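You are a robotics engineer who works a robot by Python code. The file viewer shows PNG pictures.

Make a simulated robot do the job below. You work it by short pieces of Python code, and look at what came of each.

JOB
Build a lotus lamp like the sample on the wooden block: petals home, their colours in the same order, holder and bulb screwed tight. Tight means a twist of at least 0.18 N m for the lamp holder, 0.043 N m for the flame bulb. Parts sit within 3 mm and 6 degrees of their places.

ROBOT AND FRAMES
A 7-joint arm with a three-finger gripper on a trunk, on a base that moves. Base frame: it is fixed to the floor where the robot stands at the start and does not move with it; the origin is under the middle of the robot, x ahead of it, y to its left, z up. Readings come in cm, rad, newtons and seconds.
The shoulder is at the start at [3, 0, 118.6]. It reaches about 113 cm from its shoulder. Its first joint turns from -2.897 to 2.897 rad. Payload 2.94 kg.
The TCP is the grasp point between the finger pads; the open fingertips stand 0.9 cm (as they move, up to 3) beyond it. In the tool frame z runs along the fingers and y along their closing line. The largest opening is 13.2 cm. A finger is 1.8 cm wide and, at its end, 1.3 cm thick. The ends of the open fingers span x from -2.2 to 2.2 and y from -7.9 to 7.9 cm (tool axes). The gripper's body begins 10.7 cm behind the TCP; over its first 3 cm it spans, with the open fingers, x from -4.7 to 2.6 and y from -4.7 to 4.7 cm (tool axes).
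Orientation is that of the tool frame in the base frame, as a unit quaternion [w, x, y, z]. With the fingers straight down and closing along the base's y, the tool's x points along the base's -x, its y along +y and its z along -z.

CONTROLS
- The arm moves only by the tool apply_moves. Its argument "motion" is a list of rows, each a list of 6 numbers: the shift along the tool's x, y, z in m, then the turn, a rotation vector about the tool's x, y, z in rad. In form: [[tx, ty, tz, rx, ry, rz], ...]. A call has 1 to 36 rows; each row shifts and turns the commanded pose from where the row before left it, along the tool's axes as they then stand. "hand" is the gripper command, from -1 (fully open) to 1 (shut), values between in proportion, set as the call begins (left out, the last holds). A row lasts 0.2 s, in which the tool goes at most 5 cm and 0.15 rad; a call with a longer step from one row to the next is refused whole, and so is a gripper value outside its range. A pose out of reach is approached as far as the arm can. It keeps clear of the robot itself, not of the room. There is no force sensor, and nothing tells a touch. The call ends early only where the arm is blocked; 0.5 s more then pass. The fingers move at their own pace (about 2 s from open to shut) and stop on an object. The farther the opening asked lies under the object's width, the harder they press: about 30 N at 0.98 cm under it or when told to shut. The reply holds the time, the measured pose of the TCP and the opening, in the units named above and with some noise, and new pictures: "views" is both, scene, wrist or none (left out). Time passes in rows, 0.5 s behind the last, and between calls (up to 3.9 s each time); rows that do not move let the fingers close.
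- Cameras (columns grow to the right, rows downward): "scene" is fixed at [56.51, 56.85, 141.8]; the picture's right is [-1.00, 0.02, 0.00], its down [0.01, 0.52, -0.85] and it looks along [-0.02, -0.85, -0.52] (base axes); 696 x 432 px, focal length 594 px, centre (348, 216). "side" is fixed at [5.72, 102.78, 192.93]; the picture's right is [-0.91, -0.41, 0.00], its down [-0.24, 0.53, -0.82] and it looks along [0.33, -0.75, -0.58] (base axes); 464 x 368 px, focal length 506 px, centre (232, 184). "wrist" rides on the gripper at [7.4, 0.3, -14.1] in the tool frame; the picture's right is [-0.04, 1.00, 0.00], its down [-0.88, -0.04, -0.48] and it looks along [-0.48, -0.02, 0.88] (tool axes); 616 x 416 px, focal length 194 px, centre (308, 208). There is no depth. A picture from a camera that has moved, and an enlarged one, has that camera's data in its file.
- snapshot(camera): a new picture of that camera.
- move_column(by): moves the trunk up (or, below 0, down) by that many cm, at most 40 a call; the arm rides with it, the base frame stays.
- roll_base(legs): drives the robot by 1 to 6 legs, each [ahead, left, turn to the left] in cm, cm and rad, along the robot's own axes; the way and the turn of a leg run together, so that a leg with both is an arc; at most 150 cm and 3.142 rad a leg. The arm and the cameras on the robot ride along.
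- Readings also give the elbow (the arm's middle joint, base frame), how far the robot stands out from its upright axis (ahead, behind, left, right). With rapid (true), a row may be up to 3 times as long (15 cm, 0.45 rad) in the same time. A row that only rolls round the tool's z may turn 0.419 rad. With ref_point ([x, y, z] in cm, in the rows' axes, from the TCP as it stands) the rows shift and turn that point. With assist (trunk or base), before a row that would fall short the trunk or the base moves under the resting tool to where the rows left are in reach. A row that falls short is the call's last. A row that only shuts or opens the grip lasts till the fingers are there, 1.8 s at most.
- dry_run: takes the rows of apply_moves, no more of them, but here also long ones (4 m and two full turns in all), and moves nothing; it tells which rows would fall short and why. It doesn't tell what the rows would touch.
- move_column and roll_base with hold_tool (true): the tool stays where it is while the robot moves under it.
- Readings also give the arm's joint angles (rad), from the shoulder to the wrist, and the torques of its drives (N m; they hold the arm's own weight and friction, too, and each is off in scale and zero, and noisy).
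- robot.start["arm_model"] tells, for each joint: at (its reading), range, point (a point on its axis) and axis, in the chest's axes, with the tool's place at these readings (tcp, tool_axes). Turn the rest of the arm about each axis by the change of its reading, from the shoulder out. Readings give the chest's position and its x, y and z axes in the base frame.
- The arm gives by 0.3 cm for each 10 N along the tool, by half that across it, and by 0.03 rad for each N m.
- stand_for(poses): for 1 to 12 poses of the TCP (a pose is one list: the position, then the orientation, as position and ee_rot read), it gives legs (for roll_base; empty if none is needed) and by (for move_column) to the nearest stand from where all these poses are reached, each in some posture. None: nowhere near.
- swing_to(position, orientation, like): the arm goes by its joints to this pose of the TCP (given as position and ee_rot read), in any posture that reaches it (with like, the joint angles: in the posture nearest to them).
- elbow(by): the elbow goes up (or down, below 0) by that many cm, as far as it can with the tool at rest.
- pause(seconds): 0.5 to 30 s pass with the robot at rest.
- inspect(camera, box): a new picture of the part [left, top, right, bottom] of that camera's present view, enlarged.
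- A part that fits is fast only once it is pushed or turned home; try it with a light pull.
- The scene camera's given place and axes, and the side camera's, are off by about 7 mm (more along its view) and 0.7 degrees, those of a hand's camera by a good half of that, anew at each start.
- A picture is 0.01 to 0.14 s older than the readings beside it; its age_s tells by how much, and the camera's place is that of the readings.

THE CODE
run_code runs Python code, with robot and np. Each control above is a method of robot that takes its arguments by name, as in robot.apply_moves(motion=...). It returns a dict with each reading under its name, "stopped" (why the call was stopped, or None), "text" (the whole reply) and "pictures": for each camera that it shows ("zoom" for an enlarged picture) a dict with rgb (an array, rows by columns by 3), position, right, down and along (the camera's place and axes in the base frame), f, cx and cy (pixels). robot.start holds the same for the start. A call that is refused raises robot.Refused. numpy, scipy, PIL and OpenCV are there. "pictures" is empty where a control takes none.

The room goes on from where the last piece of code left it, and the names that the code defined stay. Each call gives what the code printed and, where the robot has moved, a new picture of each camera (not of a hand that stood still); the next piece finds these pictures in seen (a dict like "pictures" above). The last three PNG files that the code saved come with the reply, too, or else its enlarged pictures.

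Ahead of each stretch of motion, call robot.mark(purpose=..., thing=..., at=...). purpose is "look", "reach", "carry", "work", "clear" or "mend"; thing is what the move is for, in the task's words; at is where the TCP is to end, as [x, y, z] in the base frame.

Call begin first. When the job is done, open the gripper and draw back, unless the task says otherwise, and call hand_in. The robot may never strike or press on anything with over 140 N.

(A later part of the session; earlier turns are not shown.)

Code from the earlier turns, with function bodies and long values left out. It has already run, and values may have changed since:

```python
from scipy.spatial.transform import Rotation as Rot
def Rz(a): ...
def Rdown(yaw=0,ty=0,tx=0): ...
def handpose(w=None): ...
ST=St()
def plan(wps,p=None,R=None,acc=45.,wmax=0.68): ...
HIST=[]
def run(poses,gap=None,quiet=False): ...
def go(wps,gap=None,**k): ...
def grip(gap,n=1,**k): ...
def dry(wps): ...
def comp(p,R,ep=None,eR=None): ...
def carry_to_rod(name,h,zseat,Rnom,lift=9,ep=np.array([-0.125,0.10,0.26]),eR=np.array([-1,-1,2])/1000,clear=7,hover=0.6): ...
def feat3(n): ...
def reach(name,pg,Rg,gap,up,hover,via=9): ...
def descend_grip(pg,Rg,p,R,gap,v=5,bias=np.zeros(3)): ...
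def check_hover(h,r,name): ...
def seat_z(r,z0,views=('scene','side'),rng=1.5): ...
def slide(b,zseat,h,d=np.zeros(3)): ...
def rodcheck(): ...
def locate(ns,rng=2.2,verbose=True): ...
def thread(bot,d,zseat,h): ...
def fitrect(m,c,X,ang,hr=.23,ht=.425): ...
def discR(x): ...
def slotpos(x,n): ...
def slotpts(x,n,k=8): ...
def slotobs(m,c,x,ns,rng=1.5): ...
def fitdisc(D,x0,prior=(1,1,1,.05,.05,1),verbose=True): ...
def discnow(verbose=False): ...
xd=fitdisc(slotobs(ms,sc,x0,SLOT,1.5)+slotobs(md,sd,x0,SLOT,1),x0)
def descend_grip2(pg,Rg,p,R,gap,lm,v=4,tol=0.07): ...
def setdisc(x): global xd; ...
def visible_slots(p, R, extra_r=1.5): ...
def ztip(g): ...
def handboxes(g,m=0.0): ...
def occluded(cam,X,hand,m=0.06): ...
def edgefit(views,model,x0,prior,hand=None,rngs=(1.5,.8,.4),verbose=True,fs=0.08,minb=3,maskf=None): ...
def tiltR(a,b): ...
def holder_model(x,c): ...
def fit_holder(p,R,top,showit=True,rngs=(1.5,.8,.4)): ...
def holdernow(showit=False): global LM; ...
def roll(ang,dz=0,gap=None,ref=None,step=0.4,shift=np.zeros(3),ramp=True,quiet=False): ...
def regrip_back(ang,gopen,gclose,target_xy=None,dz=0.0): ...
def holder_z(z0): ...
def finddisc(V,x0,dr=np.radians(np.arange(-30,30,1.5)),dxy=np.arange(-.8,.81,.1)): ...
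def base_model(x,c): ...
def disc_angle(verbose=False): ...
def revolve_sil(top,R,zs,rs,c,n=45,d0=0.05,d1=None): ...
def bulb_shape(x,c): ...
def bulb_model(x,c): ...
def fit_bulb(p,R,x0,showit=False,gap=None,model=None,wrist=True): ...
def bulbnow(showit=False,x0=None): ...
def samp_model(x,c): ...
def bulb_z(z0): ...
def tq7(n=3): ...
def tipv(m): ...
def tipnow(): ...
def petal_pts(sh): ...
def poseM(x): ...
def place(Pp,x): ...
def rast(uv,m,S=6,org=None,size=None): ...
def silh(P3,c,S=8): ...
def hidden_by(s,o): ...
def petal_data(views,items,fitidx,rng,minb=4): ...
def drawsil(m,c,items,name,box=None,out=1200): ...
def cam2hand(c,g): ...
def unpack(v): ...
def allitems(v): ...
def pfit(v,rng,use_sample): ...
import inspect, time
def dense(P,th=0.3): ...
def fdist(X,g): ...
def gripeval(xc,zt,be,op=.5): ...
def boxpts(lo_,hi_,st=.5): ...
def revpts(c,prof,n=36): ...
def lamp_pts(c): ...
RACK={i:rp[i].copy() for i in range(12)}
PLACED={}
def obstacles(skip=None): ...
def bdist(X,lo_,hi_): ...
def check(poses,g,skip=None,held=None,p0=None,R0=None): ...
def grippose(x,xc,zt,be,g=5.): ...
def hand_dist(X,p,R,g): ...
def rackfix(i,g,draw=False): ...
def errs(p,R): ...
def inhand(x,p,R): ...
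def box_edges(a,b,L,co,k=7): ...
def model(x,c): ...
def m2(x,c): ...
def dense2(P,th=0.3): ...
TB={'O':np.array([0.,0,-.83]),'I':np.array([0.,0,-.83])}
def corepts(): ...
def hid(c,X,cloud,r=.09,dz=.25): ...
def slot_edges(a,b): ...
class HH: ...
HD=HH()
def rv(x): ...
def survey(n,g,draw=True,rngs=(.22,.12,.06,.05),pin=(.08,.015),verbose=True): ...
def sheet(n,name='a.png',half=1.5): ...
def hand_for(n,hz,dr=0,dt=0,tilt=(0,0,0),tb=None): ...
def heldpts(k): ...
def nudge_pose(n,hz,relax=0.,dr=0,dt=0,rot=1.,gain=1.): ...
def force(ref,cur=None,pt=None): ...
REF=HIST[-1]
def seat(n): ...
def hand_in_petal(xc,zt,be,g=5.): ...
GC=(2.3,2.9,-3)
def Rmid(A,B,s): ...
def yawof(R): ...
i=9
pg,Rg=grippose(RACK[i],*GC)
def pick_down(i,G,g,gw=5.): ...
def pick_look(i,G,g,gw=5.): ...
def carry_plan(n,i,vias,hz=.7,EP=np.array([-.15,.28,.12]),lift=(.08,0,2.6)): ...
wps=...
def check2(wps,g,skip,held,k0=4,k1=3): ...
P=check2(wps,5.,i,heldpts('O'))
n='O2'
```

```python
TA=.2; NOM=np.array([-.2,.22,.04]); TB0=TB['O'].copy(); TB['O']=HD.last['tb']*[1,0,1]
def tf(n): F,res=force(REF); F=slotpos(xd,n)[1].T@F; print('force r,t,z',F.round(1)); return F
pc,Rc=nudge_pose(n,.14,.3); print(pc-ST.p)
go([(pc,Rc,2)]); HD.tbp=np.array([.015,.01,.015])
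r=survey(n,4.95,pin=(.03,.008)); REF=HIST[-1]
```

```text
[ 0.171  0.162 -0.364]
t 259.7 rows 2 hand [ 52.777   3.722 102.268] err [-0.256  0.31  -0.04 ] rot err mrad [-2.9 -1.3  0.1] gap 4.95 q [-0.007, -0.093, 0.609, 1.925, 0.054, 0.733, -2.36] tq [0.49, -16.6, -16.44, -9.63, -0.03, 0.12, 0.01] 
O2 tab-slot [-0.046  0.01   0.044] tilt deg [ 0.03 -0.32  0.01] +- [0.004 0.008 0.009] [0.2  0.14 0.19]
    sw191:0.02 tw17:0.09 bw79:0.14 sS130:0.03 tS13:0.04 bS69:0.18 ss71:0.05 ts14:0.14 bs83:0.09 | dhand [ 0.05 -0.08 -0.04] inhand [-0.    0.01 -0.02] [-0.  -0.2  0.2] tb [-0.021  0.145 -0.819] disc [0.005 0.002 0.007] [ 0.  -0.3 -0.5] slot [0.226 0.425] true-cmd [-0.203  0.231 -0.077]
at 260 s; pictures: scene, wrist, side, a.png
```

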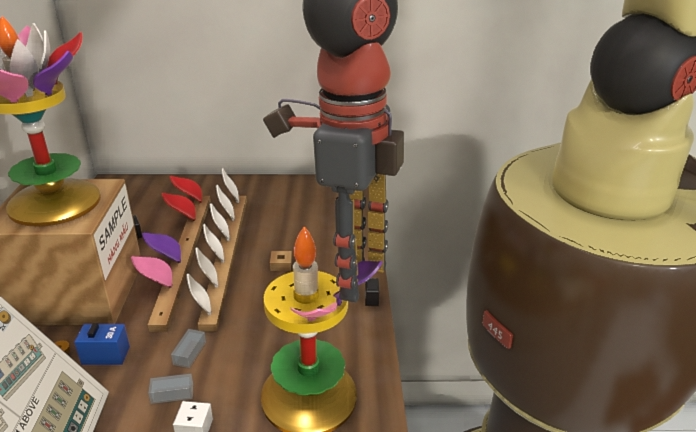

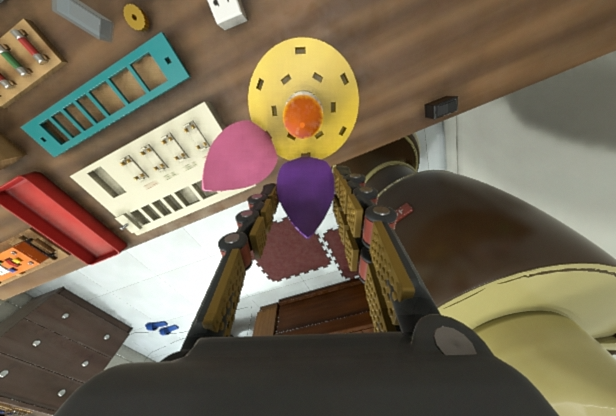

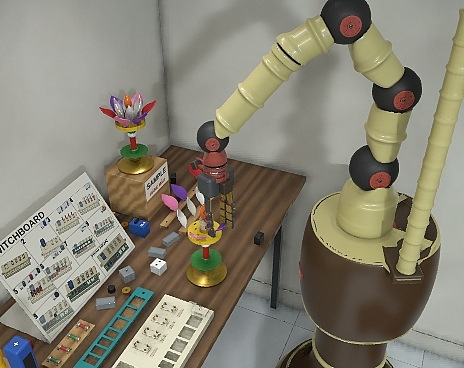

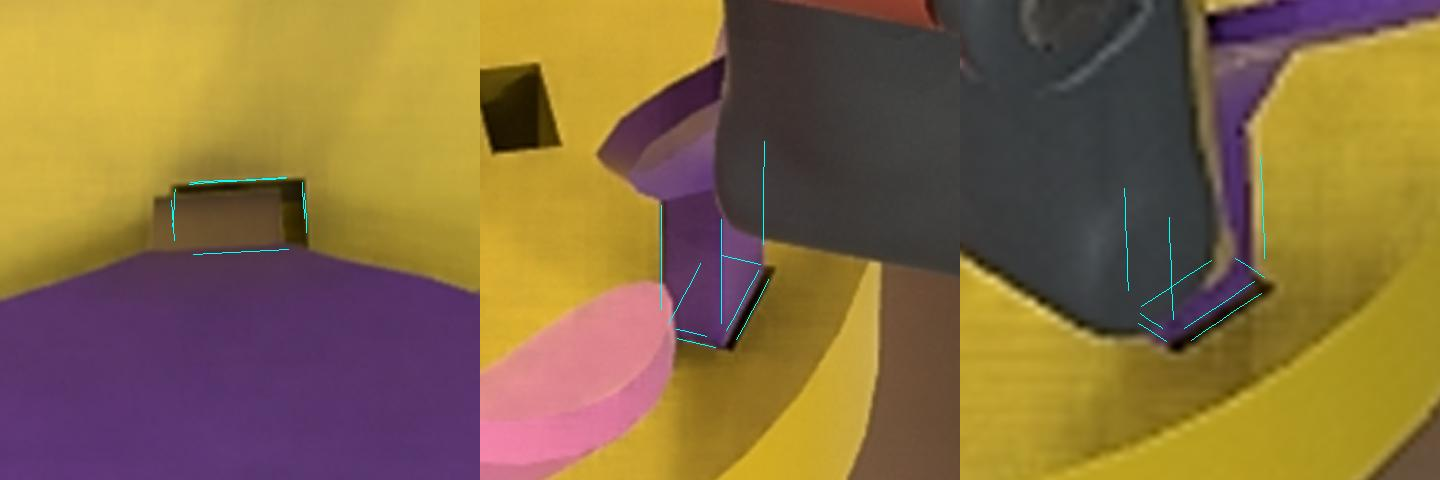

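```python
src=inspect.getsource(survey)
src=src.replace("pin=(.08,.015),verbose=True)","pin=(.08,.015),verbose=True,tr=.06)")
src=src.replace("            if E:\n","            if E and it>=len(rngs)-2:\n")
src=src.replace("def obs(kind,Ls,cloud,extra=None,wt=1.,keep=None):","def obs(kind,Ls,cloud,extra=None,wt=1.,keep=None,rng=rng):")
src=src.replace("keep=np.concatenate(Ew)[:,2]>x[2]+.04)","keep=np.concatenate(Ew)[:,2]>x[2]+.04,rng=tr if it==len(rngs)-2 else .045)")
src=src.replace("    if draw: sheet(n)","    SURV.append(dict(HD.last,n=n,g=g,placed=dict(PLACED)))\n    if draw: sheet(n)")
SURV=[]; SRC={'survey':src}; exec(src)
r=survey(n,4.95,pin=(.03,.008))
```

```text
O2 tab-slot [ 0.001 -0.121  0.093] tilt deg [ 0.11 -0.28  0.04] +- [0.004 0.004 0.007] [0.16 0.11 0.18]
    sw201:0.02 tw26:0.05 bw77:0.15 sS130:0.03 tS16:0.04 bS70:0.15 ss70:0.05 ts15:0.02 bs82:0.10 | dhand [ 0.   -0.01  0.01] inhand [0.   0.01 0.  ] [-0.1  0.1 -0. ] tb [ 0.028  0.004 -0.775] disc [0.004 0.005 0.009] [-0.  -0.6 -0.1] slot [0.226 0.424] true-cmd [-0.202  0.223 -0.065]
at 260 s; pictures: a.png
```

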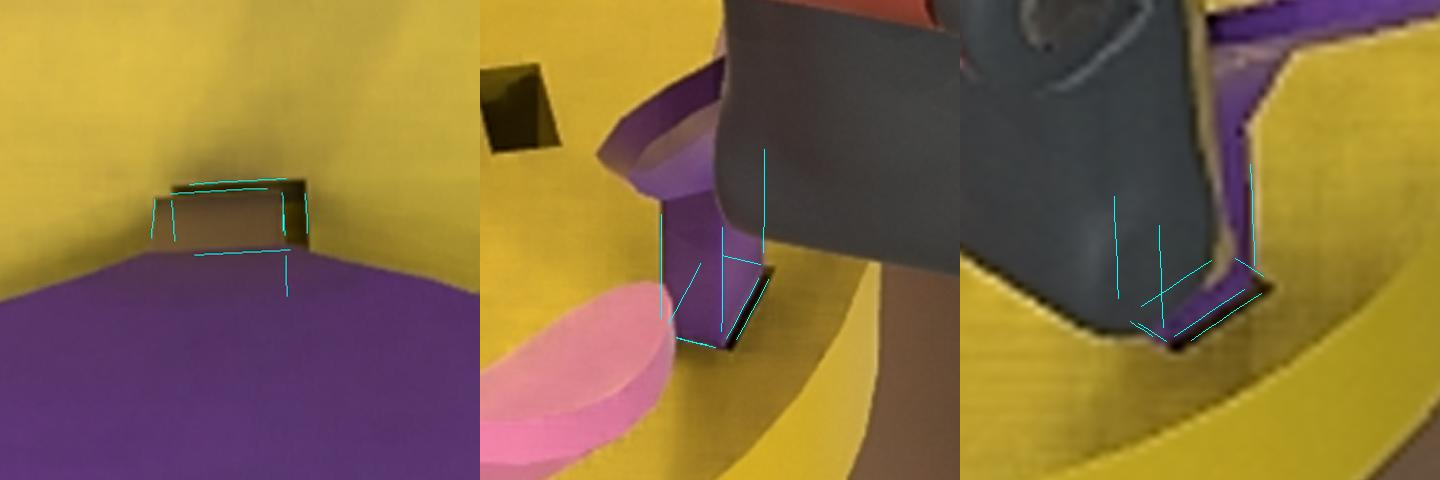

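```python
def enter(n,g,depth=-.15,gain=.9,dr=0,dt=0):
    global REF
    pc,Rc=nudge_pose(n,depth,0,rot=0,gain=gain,dr=dr,dt=dt); print('cmd',(pc-ST.p).round(3)); dz=ST.p[2]-pc[2]
    run([(pc+[0,0,dz*.85],Rc),(pc+[0,0,dz*.45],Rc),(pc,Rc)])
    HD.tbp=np.array([.008,.008,.005]); r=survey(n,g,pin=(.03,.01)); return r,tf(n)
r,F=enter(n,4.95,dr=-.01)
```

```text
cmd [-0.029 -0.106 -0.243]
t 260.3 rows 3 hand [ 52.741   3.535 102.109] err [-0.263  0.228  0.044] rot err mrad [-0.4 -0.8  3.1] gap 4.95 q [-0.005, -0.096, 0.611, 1.93, 0.056, 0.728, -2.361] tq [0.14, -16.48, -15.58, -9.05, -0.01, 0.16, -0.03] 
O2 tab-slot [ 0.034  0.028 -0.013] tilt deg [ 0.07 -0.16  0.06] +- [0.005 0.007 0.011] [0.16 0.11 0.19]
    sw197:0.02 tw14:0.15 bw77:0.13 sS128:0.03 tS10:0.02 bS72:0.15 ss73:0.05 ts7:0.01 bs82:0.08 | dhand [ 0.01 -0.05  0.02] inhand [-0.   -0.01 -0.  ] [-0.   0.1 -0. ] tb [ 0.036 -0.001 -0.776] disc [0.005 0.003 0.007] [ 0.1 -0.7 -0.2] slot [0.226 0.425] true-cmd [-0.253  0.183  0.066]
force r,t,z [ 0.3 -0.1 -1.1]
at 260 s; pictures: scene, wrist, side, a.png
```

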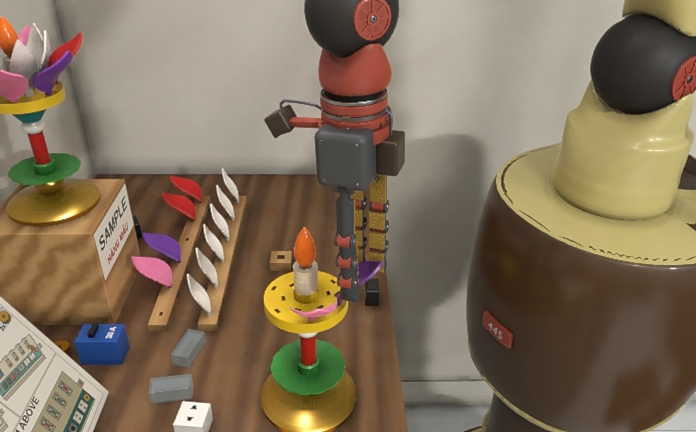

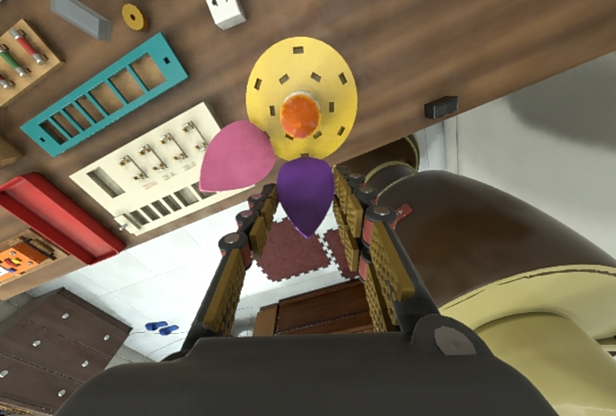

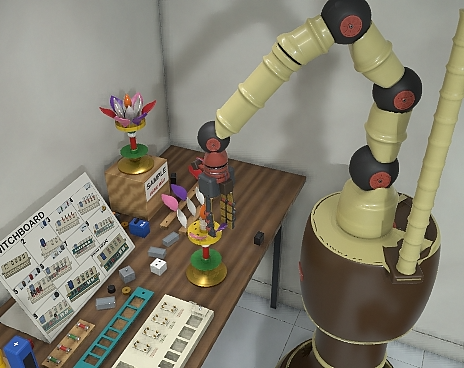

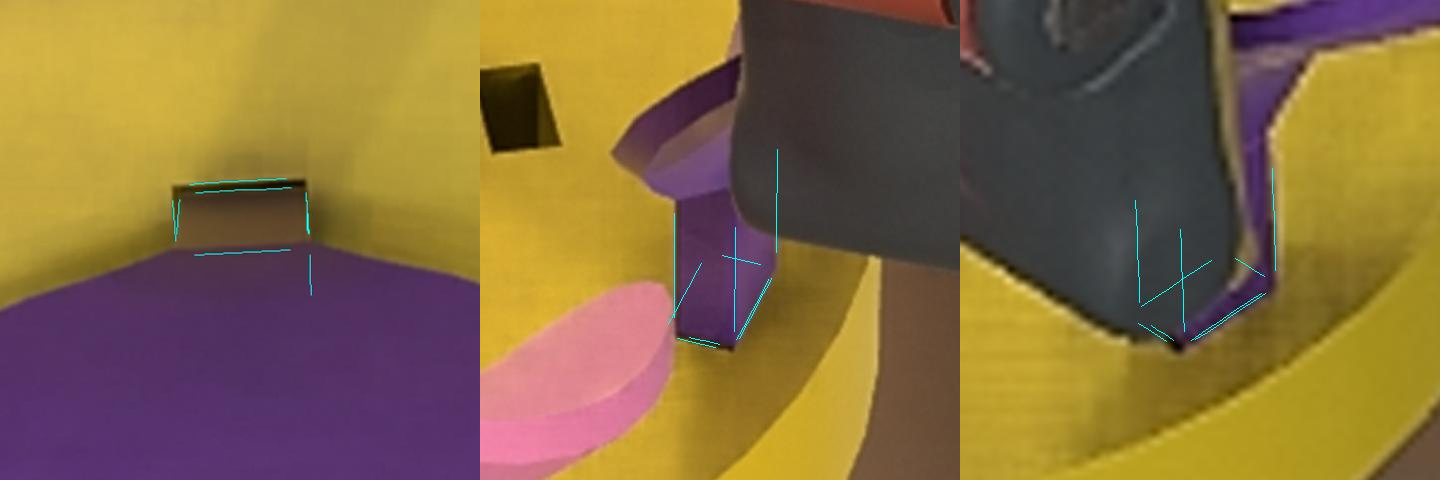

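```python
def slide(n,g,extra=.035,dz=-.08):
    r=HD.last['r']; sR=slotpos(xd,n)[1]; d=-r[:2]; d=d+extra*d/np.linalg.norm(d)
    run([(ST.p+sR@np.r_[d,0],ST.R),(ST.p+sR@np.r_[d,dz],ST.R)]); r=survey(n,g,pin=(.03,.01)); return r,tf(n)
r,F=slide(n,4.95,.025)
```

```text
t 260.9 rows 2 hand [ 52.777   3.63  102.015] err [-0.291  0.301  0.031] rot err mrad [-2.9 -0.2  1.8] gap 4.95 q [-0.005, -0.091, 0.613, 1.927, 0.056, 0.726, -2.361] tq [-0.17, -16.42, -15.94, -9.98, -0.06, 0.06, 0.0] 
O2 tab-slot [-0.028 -0.021 -0.204] tilt deg [ 0.19 -0.16  0.14] +- [0.006 0.006 0.012] [0.18 0.11 0.2 ]
    sw193:0.02 tw12:0.04 bw78:0.13 sS127:0.02 tS4:0.03 bS70:0.17 ss68:0.05 ts6:0.03 bs82:0.08 | dhand [ 0.05 -0.09 -0.06] inhand [0. 0. 0.] [-0.1  0.  -0.1] tb [ 0.035  0.001 -0.776] disc [0.004 0.013 0.015] [ 0.4 -0.5 -0.4] slot [0.226 0.425] true-cmd [-0.238  0.207 -0.03 ]
force r,t,z [ 0.  -0.5 -0.7]
at 261 s; pictures: scene, wrist, side, a.png
```

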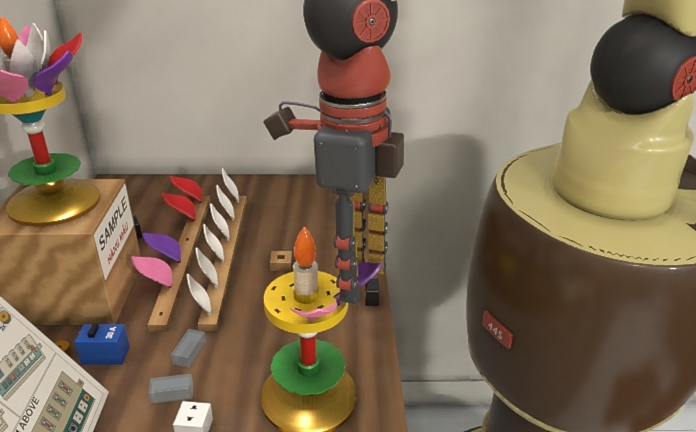

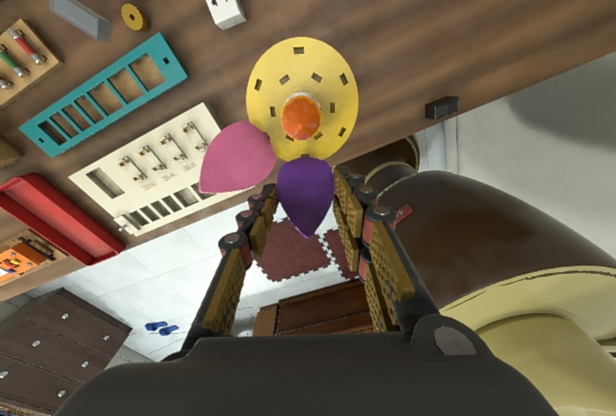

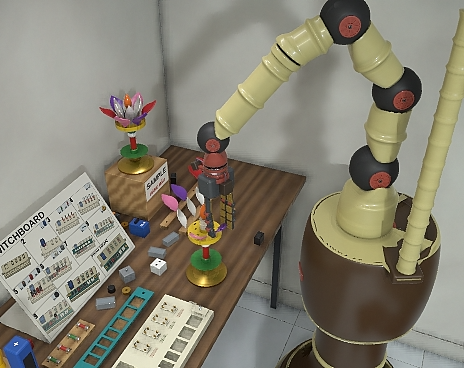

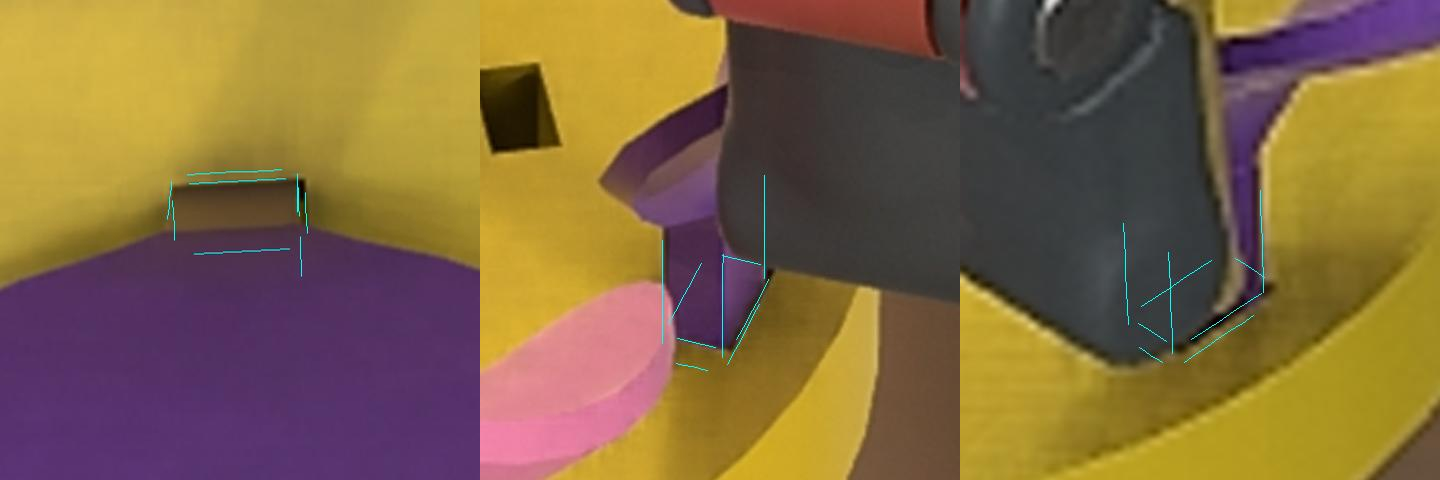

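```python
def press(n,g,name,over=.33,inw=.06):
    r=HD.last['r']; sR=slotpos(xd,n)[1]; F=tf(n); d=np.r_[-r[:2]*.7-F[:2]*.015,-1-r[2]]
    robot.mark(purpose='work',thing=name+' petal',at=[float(x) for x in ST.p+sR@d])
    go([(ST.p+sR@d,None,1.5,.1),(ST.p+sR@(d+[-inw,0,-over]),None,1.)])
    r=survey(n,g,pin=(.05,.02)); return r,tf(n)
r,F=press(n,4.95,'purple')
```

```text
force r,t,z [ 0.  -0.5 -0.7]
t 262.1 rows 5 hand [ 52.842   3.46  101.264] err [-0.255  0.166  0.405] rot err mrad [-0.4 -8.3  3.7] gap 4.95 q [-0.005, -0.086, 0.623, 1.929, 0.052, 0.7, -2.363] tq [1.67, -13.83, -13.65, -8.19, -0.36, -0.22, -0.07] 
O2 tab-slot [-0.018 -0.017 -0.995] tilt deg [-0.15 -1.17  0.37] +- [0.018 0.02  0.014] [0.23 0.17 0.25]
    sw191:0.01 bw79:0.15 sS121:0.03 bS60:0.15 ss76:0.05 bs87:0.08 | dhand [ 0.02  0.01 -0.08] inhand [-0.09 -0.01  0.04] [ 0.1 -1.4 -0.2] tb [ 0.033 -0.    -0.776] disc [0.006 0.006 0.009] [ 0.3 -0.7 -0.5] slot [0.226 0.425] true-cmd [-0.234  0.174  0.32 ]
force r,t,z [-2.3  0.6 -7.2]
at 262 s; pictures: scene, wrist, side, a.png
```

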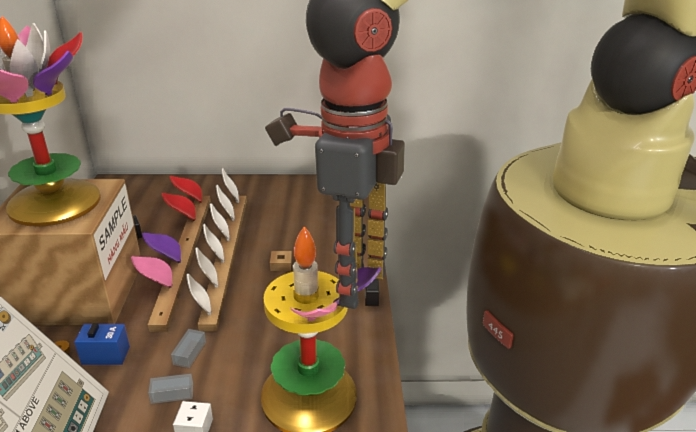

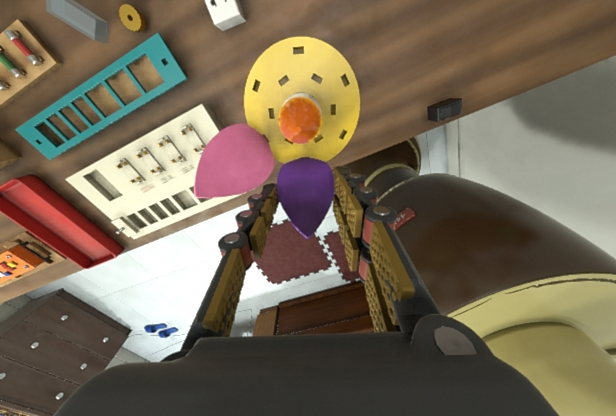

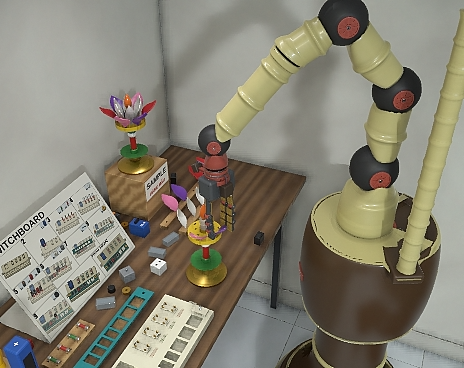

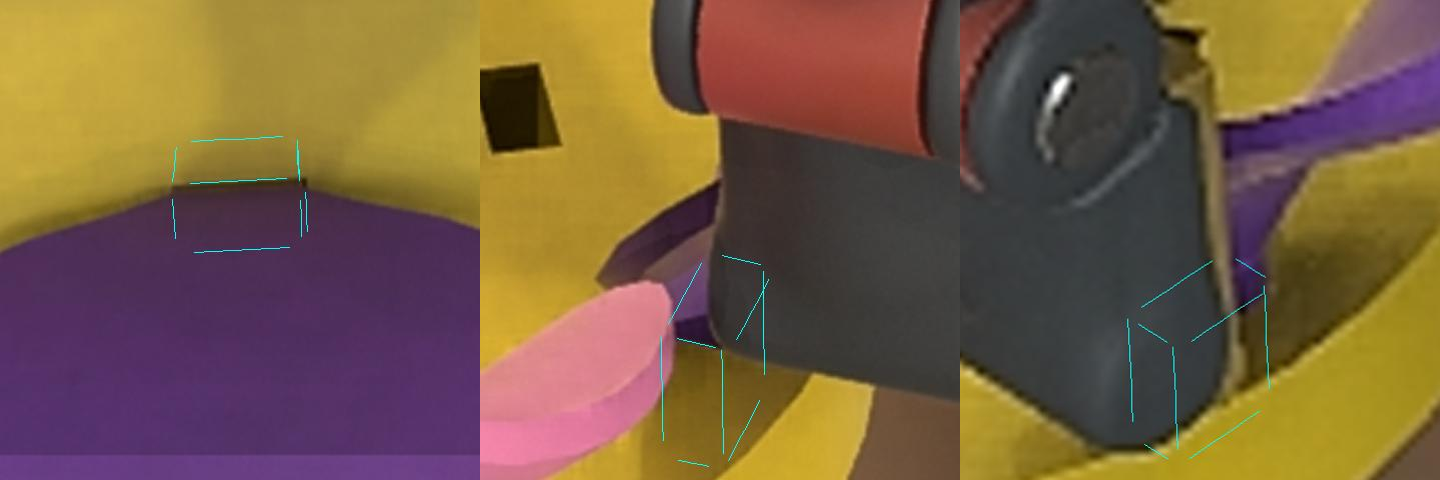

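```python
def release(n,name,g,up=.25,out=.06):
    sR=slotpos(xd,n)[1]; robot.mark(purpose='clear',thing=name+' petal',at=[float(x) for x in ST.p+[0,0,5]])
    q=ST.p+sR@[out,0,up]; p_prev=HD.last['p']; run([(q,ST.R)]*2,g)
    PLACED[n]=name; a,A=seat(n); p,R=handpose(); HD.h,HD.R=R.T@(a-p),R.T@A
    r=survey(n,g,pin=(.15,.02),rngs=(.25,.15,.08,.05)); setdisc(HD.last['x']); return r
r=release(n,'purple',5.45)
```

```text
t 262.9 rows 2 hand [ 52.749   3.57  101.179] err [-0.292  0.255  0.07 ] rot err mrad [-1.9 -5.6  2.2] gap 5.43 q [-0.007, -0.086, 0.623, 1.93, 0.051, 0.702, -2.36] tq [0.42, -16.99, -15.61, -8.81, 0.08, 0.13, -0.06] 
O2 tab-slot [ 0.143 -0.013 -1.14 ] tilt deg [0.33 0.77 0.57] +- [0.019 0.024 0.016] [0.3  0.19 0.3 ]
    sw196:0.02 bw92:0.15 sS118:0.03 bS57:0.27 ss81:0.05 bs101:0.12 | dhand [ 0.08 -0.04 -0.09] inhand [-0.23 -0.06  0.07] [-0.2 -2.  -0.5] tb [ 0.033  0.    -0.776] disc [ 0.006 -0.001  0.003] [ 0.2 -0.3 -1.4] slot [0.226 0.425] true-cmd [-0.207  0.211 -0.021]
at 263 s; pictures: scene, wrist, side, a.png
```

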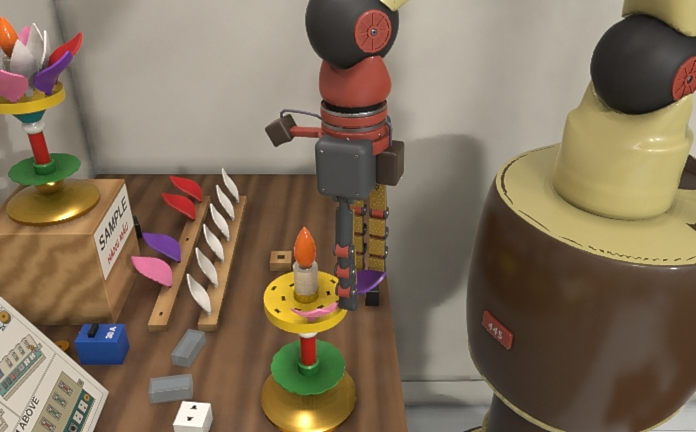

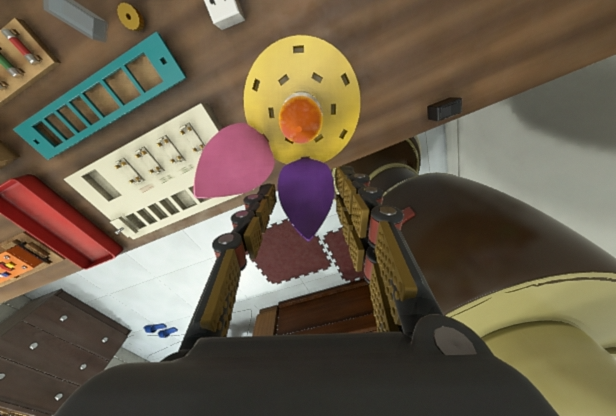

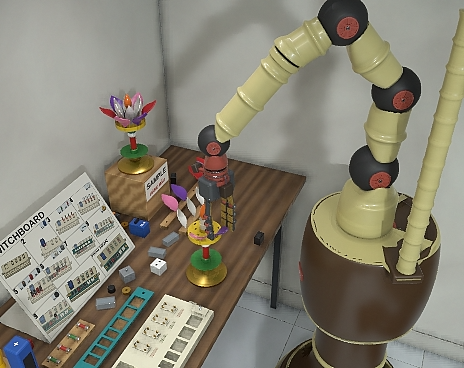

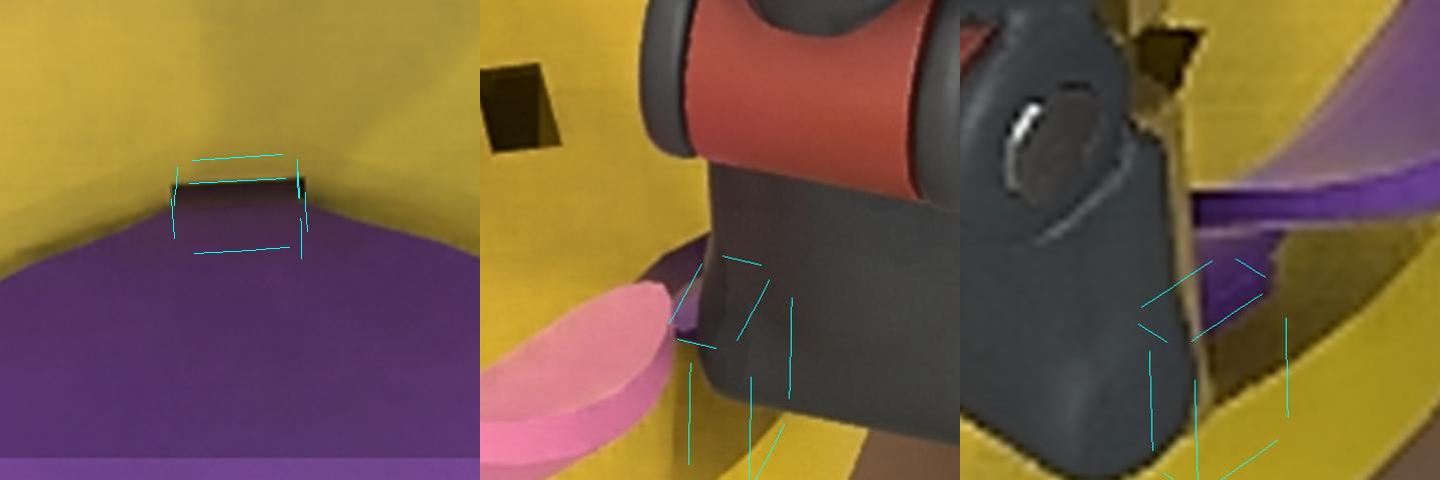

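```python
TB['O']=np.array([0.0,0,-.75])
def to_rack(i,G,vias,up=5.4,gw=5.,hover=3.2,EP=np.array([0.,.35,.1]),out=(0,0,0)):
    pg,Rg=grippose(RACK[i],*G,gw) if len(G)==3 else G; pc,Rc=comp(pg+[0,0,hover],Rg,EP,np.zeros(3)); y0,y1=yawof(ST.R),yawof(Rc)
    if y0<-2.7: y0+=2*np.pi
    Rl=Rot.from_matrix((Rz(-y0)@ST.R).T@(Rz(-y1)@Rc)).as_rotvec(); Rs=lambda s:Rz(y0+(y1-y0)*s)@Rz(-y0)@ST.R@rv(Rl*s)
    return [(ST.p+np.array([0,0,up])+out,None,12,1.5)]+[(np.array(p,float),Rs(s),sp,b) for p,s,sp,b in vias]+[(pc+[0,0,3],Rc,15,2),(pc,Rc,8)],pg
i=10; wps,pg=to_rack(i,GC,[((52,-7,107),.2,20,4),((66,-24,102),.62,25,6),((80,-38,95),1,22,4)],out=(-.3,0,0))
P=check2(wps,5.45,i,None,2,1); dry(wps)
```

```text
clear (fingers, body, held) {'lamp': [2.36, 7.77], 'rack': [2.36, 9.0], 'own': [1.96, 9.0], 'O2': [3.53, 9.0]}
28 every row is in reach
at 263 s; pictures: scene, wrist, side
```

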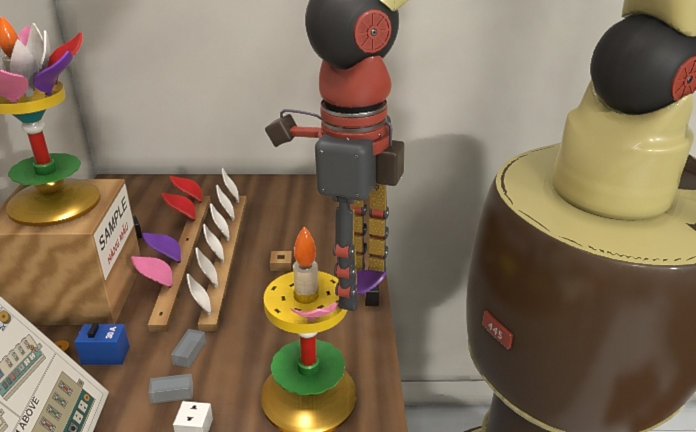

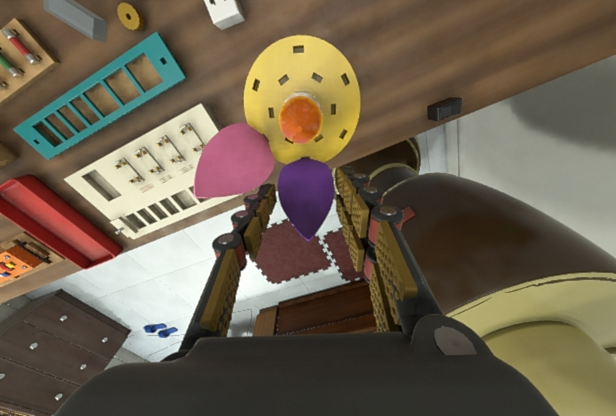

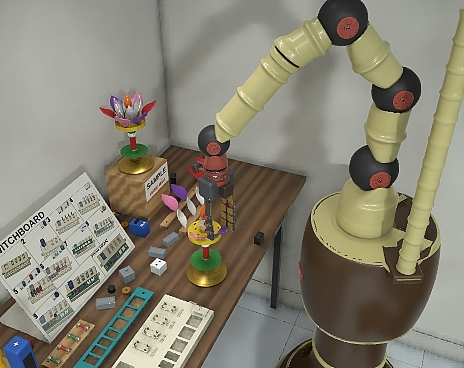

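```python
def pick_down(i,G,g,gw=5.,nom=np.array([-.09,.3,.14])):
    x,p,R=rackfix(i,g); sh=x[:3]-RACK[i][:3]; pg,Rg=grippose(x,*G,gw); ep,eR=errs(p,R); e=ep-sh; k=np.array([.2,.7,.5])
    pc,Rc=comp(pg-sh,Rg,k*e+(1-k)*nom,eR*.7); d=ST.p-pc; print('e',e.round(2),'correction',(-d).round(2))
    go([(pc+[0,0,d[2]*.6],Rc,8,.8),(pc,Rc,6)])
    return pick_look(i,G,g,gw)
robot.mark(purpose='reach',thing='red petal',at=[float(x) for x in pg])
run(P); x=pick_down(i,GC,5.45)
```

```text
t 269.6 rows 28 hand [ 84.024 -41.583  88.015] err [-0.158  0.405  0.127] rot err mrad [-1.3 -5.9  0.1] gap 5.43 q [0.808, 0.782, 0.421, 1.063, -0.017, 0.876, -0.342] tq [0.35, -36.31, -21.64, -11.13, 0.01, 0.21, -0.05] 
petal 10 shift [-0.072  0.067  0.004  0.003  0.001 -0.005] 102 0.2
e [-0.09  0.34  0.12] correction [ 0.09 -0.   -3.23]
t 270.7 rows 4 hand [ 84.102 -41.737  84.878] err [-0.172  0.254  0.222] rot err mrad [-4.4  4.4  4.7] gap 5.43 q [0.808, 0.838, 0.422, 1.03, -0.021, 0.862, -0.339] tq [-0.16, -38.27, -21.63, -10.52, -0.08, 0.09, -0.04] 
petal 10 shift [-0.089  0.029  0.041  0.002  0.    -0.003] 100 0.23
fingertip in petal frame [ 2.282 -0.118  2.948] [ 0.158  0.492 -0.165]
at 271 s; pictures: scene, wrist, side, b.png
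```

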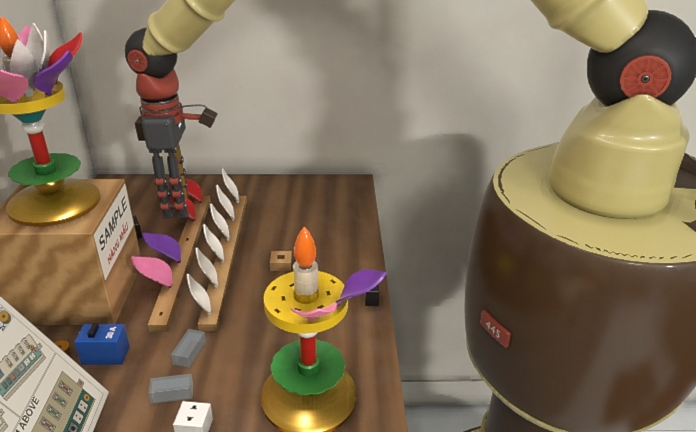

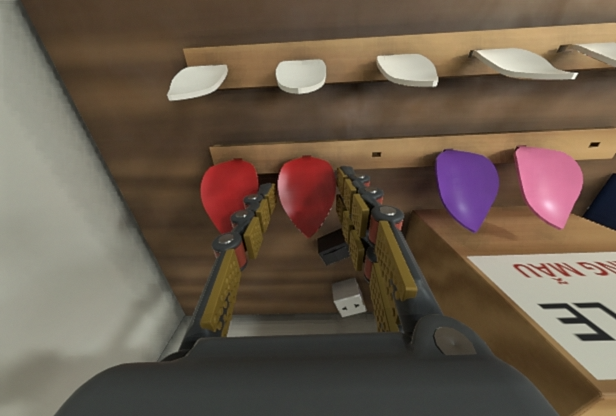

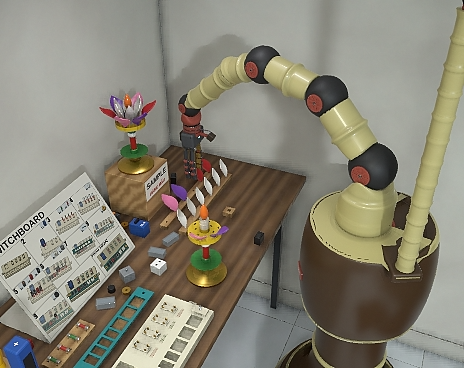

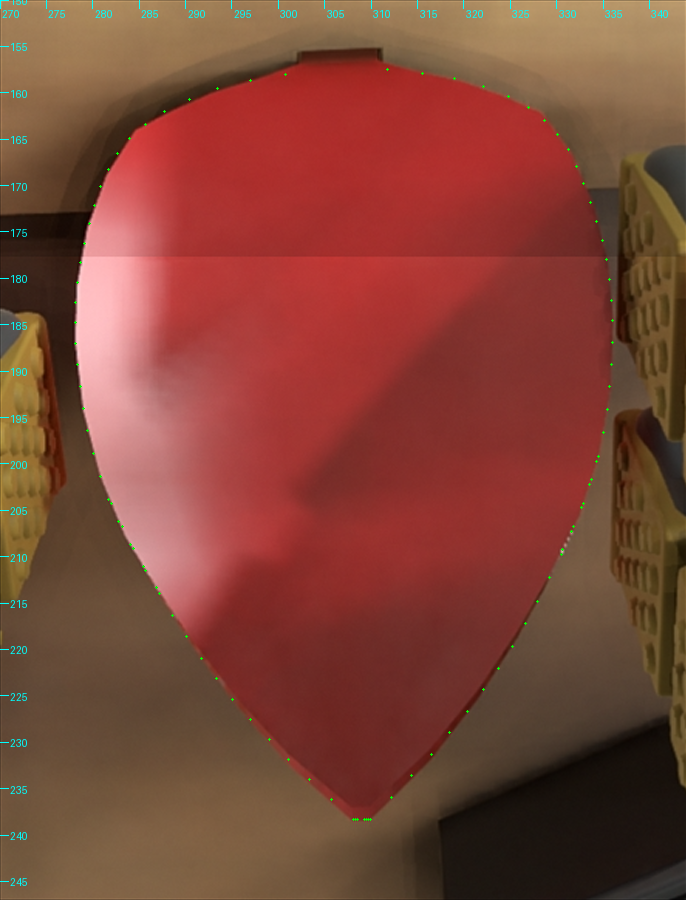

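```python
q=ST.p+[0,.08,0]; run([(q,ST.R)]*3,4.35); x=pick_look(i,GC,4.9)
n='O3'
wps=carry_plan(n,i,[((80,-38,95),0,.05,14,3),((66,-20,102),0,.55,24,6),((0,-3,4.2),1,1,16,3)],EP=np.array([-.15,.22,.03]))
P=check2(wps,5.,i,heldpts('O')); dry(wps)
```

```text
t 272.1 rows 3 hand [ 84.134 -41.626  84.935] err [-0.14   0.286  0.278] rot err mrad [-5.7 -3.5  6. ] gap 4.95 q [0.808, 0.833, 0.426, 1.035, -0.016, 0.853, -0.342] tq [0.24, -36.92, -21.18, -10.62, -0.01, 0.02, -0.02] 
petal 10 shift [-0.099  0.029 -0.008  0.005  0.001 -0.007] 83 0.25
fingertip in petal frame [2.336 0.01  3.058] [ 0.428  0.033 -0.462]
end [ 53.94  -3.02 102.93] yaw -0.01 -2.45
clear (fingers, body, held) {'lamp': [5.75, 8.67, 3.95], 'rack': [3.97, 9.0, 2.0]}
27 every row is in reach
at 272 s; pictures: scene, wrist, side, b.png
```

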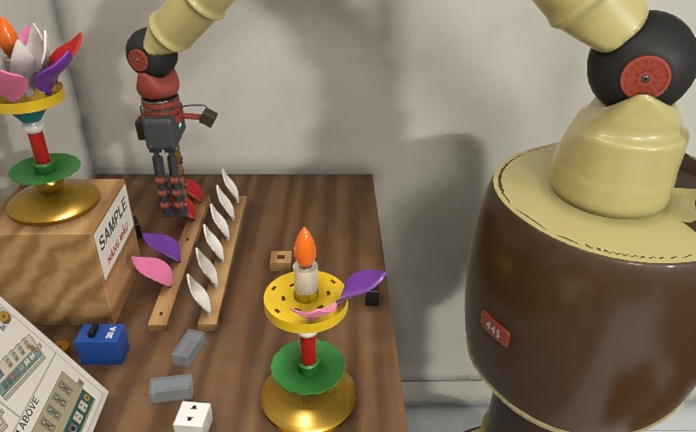

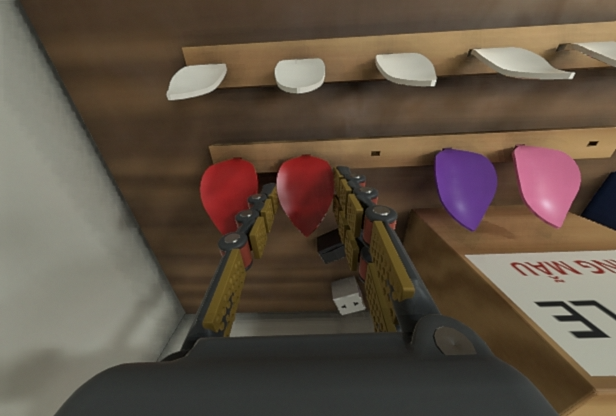

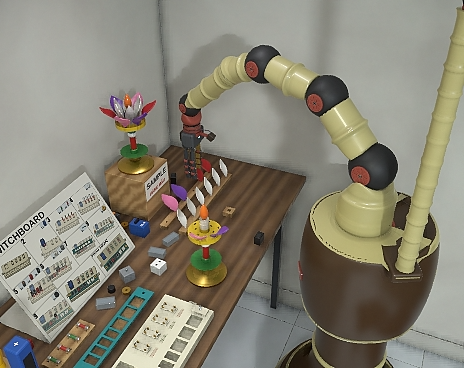

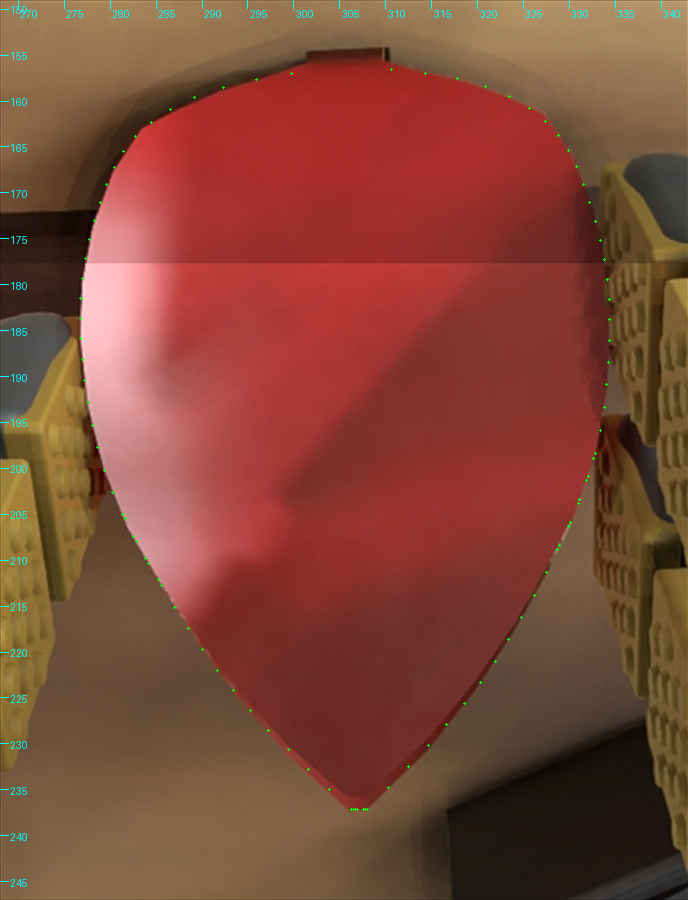

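```python
robot.mark(purpose='carry',thing='red petal',at=[float(x) for x in hand_for(n,-1)[0]])
run(P); del RACK[i]
HD.tbp=np.array([.03,.01,.03]); r=survey(n,4.95,tr=.1)
```

```text
t 278.7 rows 27 hand [ 53.527  -2.66  102.827] err [-0.415  0.363 -0.098] rot err mrad [1.8 1.6 4.6] gap 4.95 q [0.112, -0.136, 0.62, 1.95, -0.016, 0.757, 2.791] tq [0.55, -15.54, -15.61, -9.81, -0.1, 0.07, -0.05] 
O3 tab-slot [ 0.079 -0.141  0.612] tilt deg [ 1.05 -0.33  0.73] +- [0.004 0.004 0.006] [0.18 0.19 0.2 ]
    sw185:0.02 tw26:0.04 bw80:0.08 sS134:0.02 tS33:0.04 bS40:0.09 ss129:0.04 ts32:0.05 bs52:0.07 | dhand [ 0.11 -0.02  0.05] inhand [-0.02  0.05 -0.  ] [-1.1 -0.3 -0.4] tb [ 0.012 -0.    -0.755] disc [-0.002  0.005  0.003] [-0.   0.1  0.1] slot [0.226 0.425] true-cmd [-0.305  0.344 -0.051]
at 279 s; pictures: scene, wrist, side, a.png
```

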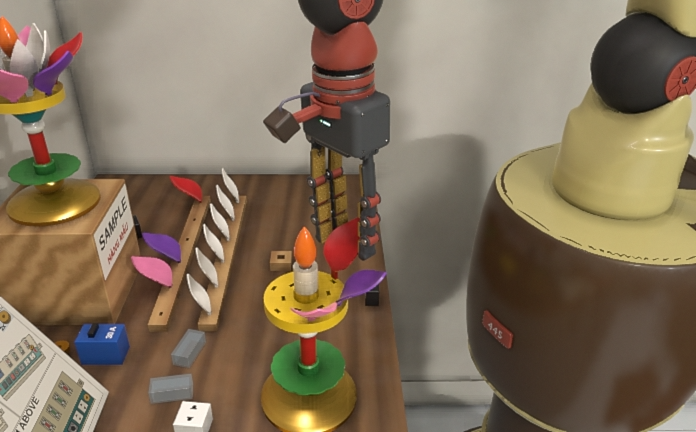

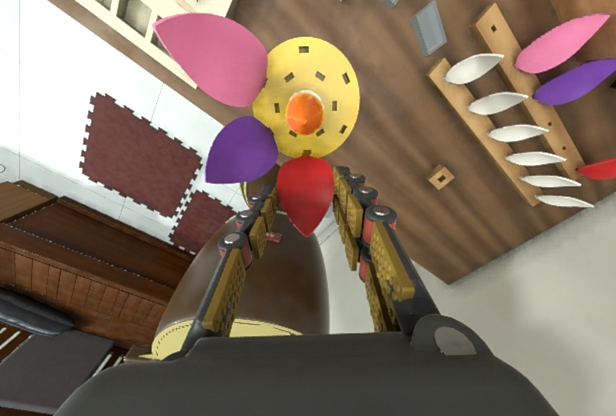

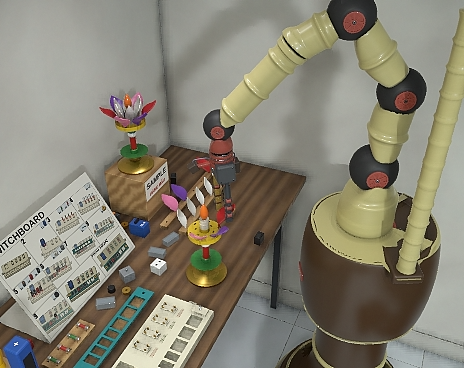

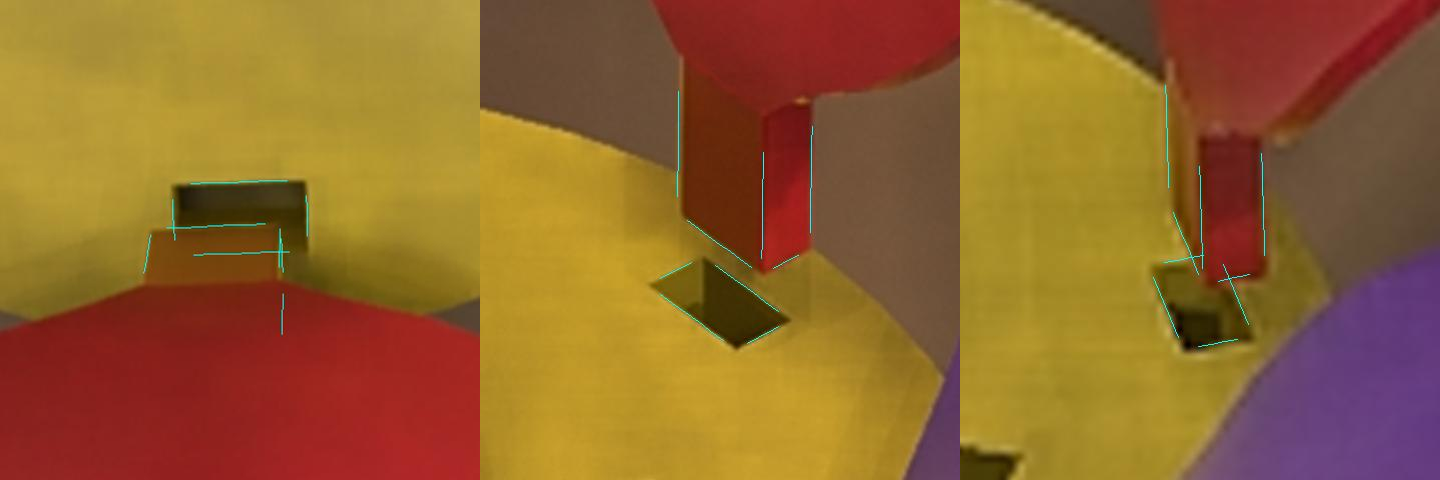

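```python
def centre(n,g,hz=.13,relax=.7):
    global REF
    TB[n[0]]=HD.last['tb']*[1,0,1]; pc,Rc=nudge_pose(n,hz,relax); print('cmd',(pc-ST.p).round(3))
    go([(pc,Rc,2)]); HD.tbp=np.array([.012,.008,.012]); r=survey(n,g,pin=(.03,.008)); REF=HIST[-1]; return r
NOM=np.array([-.21,.26,-.03]); r=centre(n,4.95)
```

```text
cmd [ 0.111 -0.093 -0.51 ]
t 279.5 rows 2 hand [ 53.713  -2.774 102.353] err [-0.34   0.342 -0.062] rot err mrad [-1.3 -6.3 -0.2] gap 4.95 q [0.127, -0.131, 0.625, 1.948, 0.007, 0.744, 2.777] tq [0.38, -15.78, -15.63, -9.52, 0.0, 0.15, -0.08] 
O3 tab-slot [-0.046  0.041  0.151] tilt deg [ 0.28  0.22 -0.18] +- [0.005 0.005 0.007] [0.16 0.16 0.18]
    sw170:0.02 tw26:0.21 bw78:0.10 sS123:0.02 tS33:0.08 bS40:0.10 ss120:0.04 ts33:0.06 bs54:0.06 | dhand [ 0.12 -0.05  0.04] inhand [ 0.   -0.01 -0.01] [ 0.   0.  -0.1] tb [ 0.009 -0.003 -0.761] disc [-0.002  0.001  0.   ] [-0.   0.3 -0.2] slot [0.226 0.425] true-cmd [-0.223  0.289 -0.027]
at 280 s; pictures: scene, wrist, side, a.png
```

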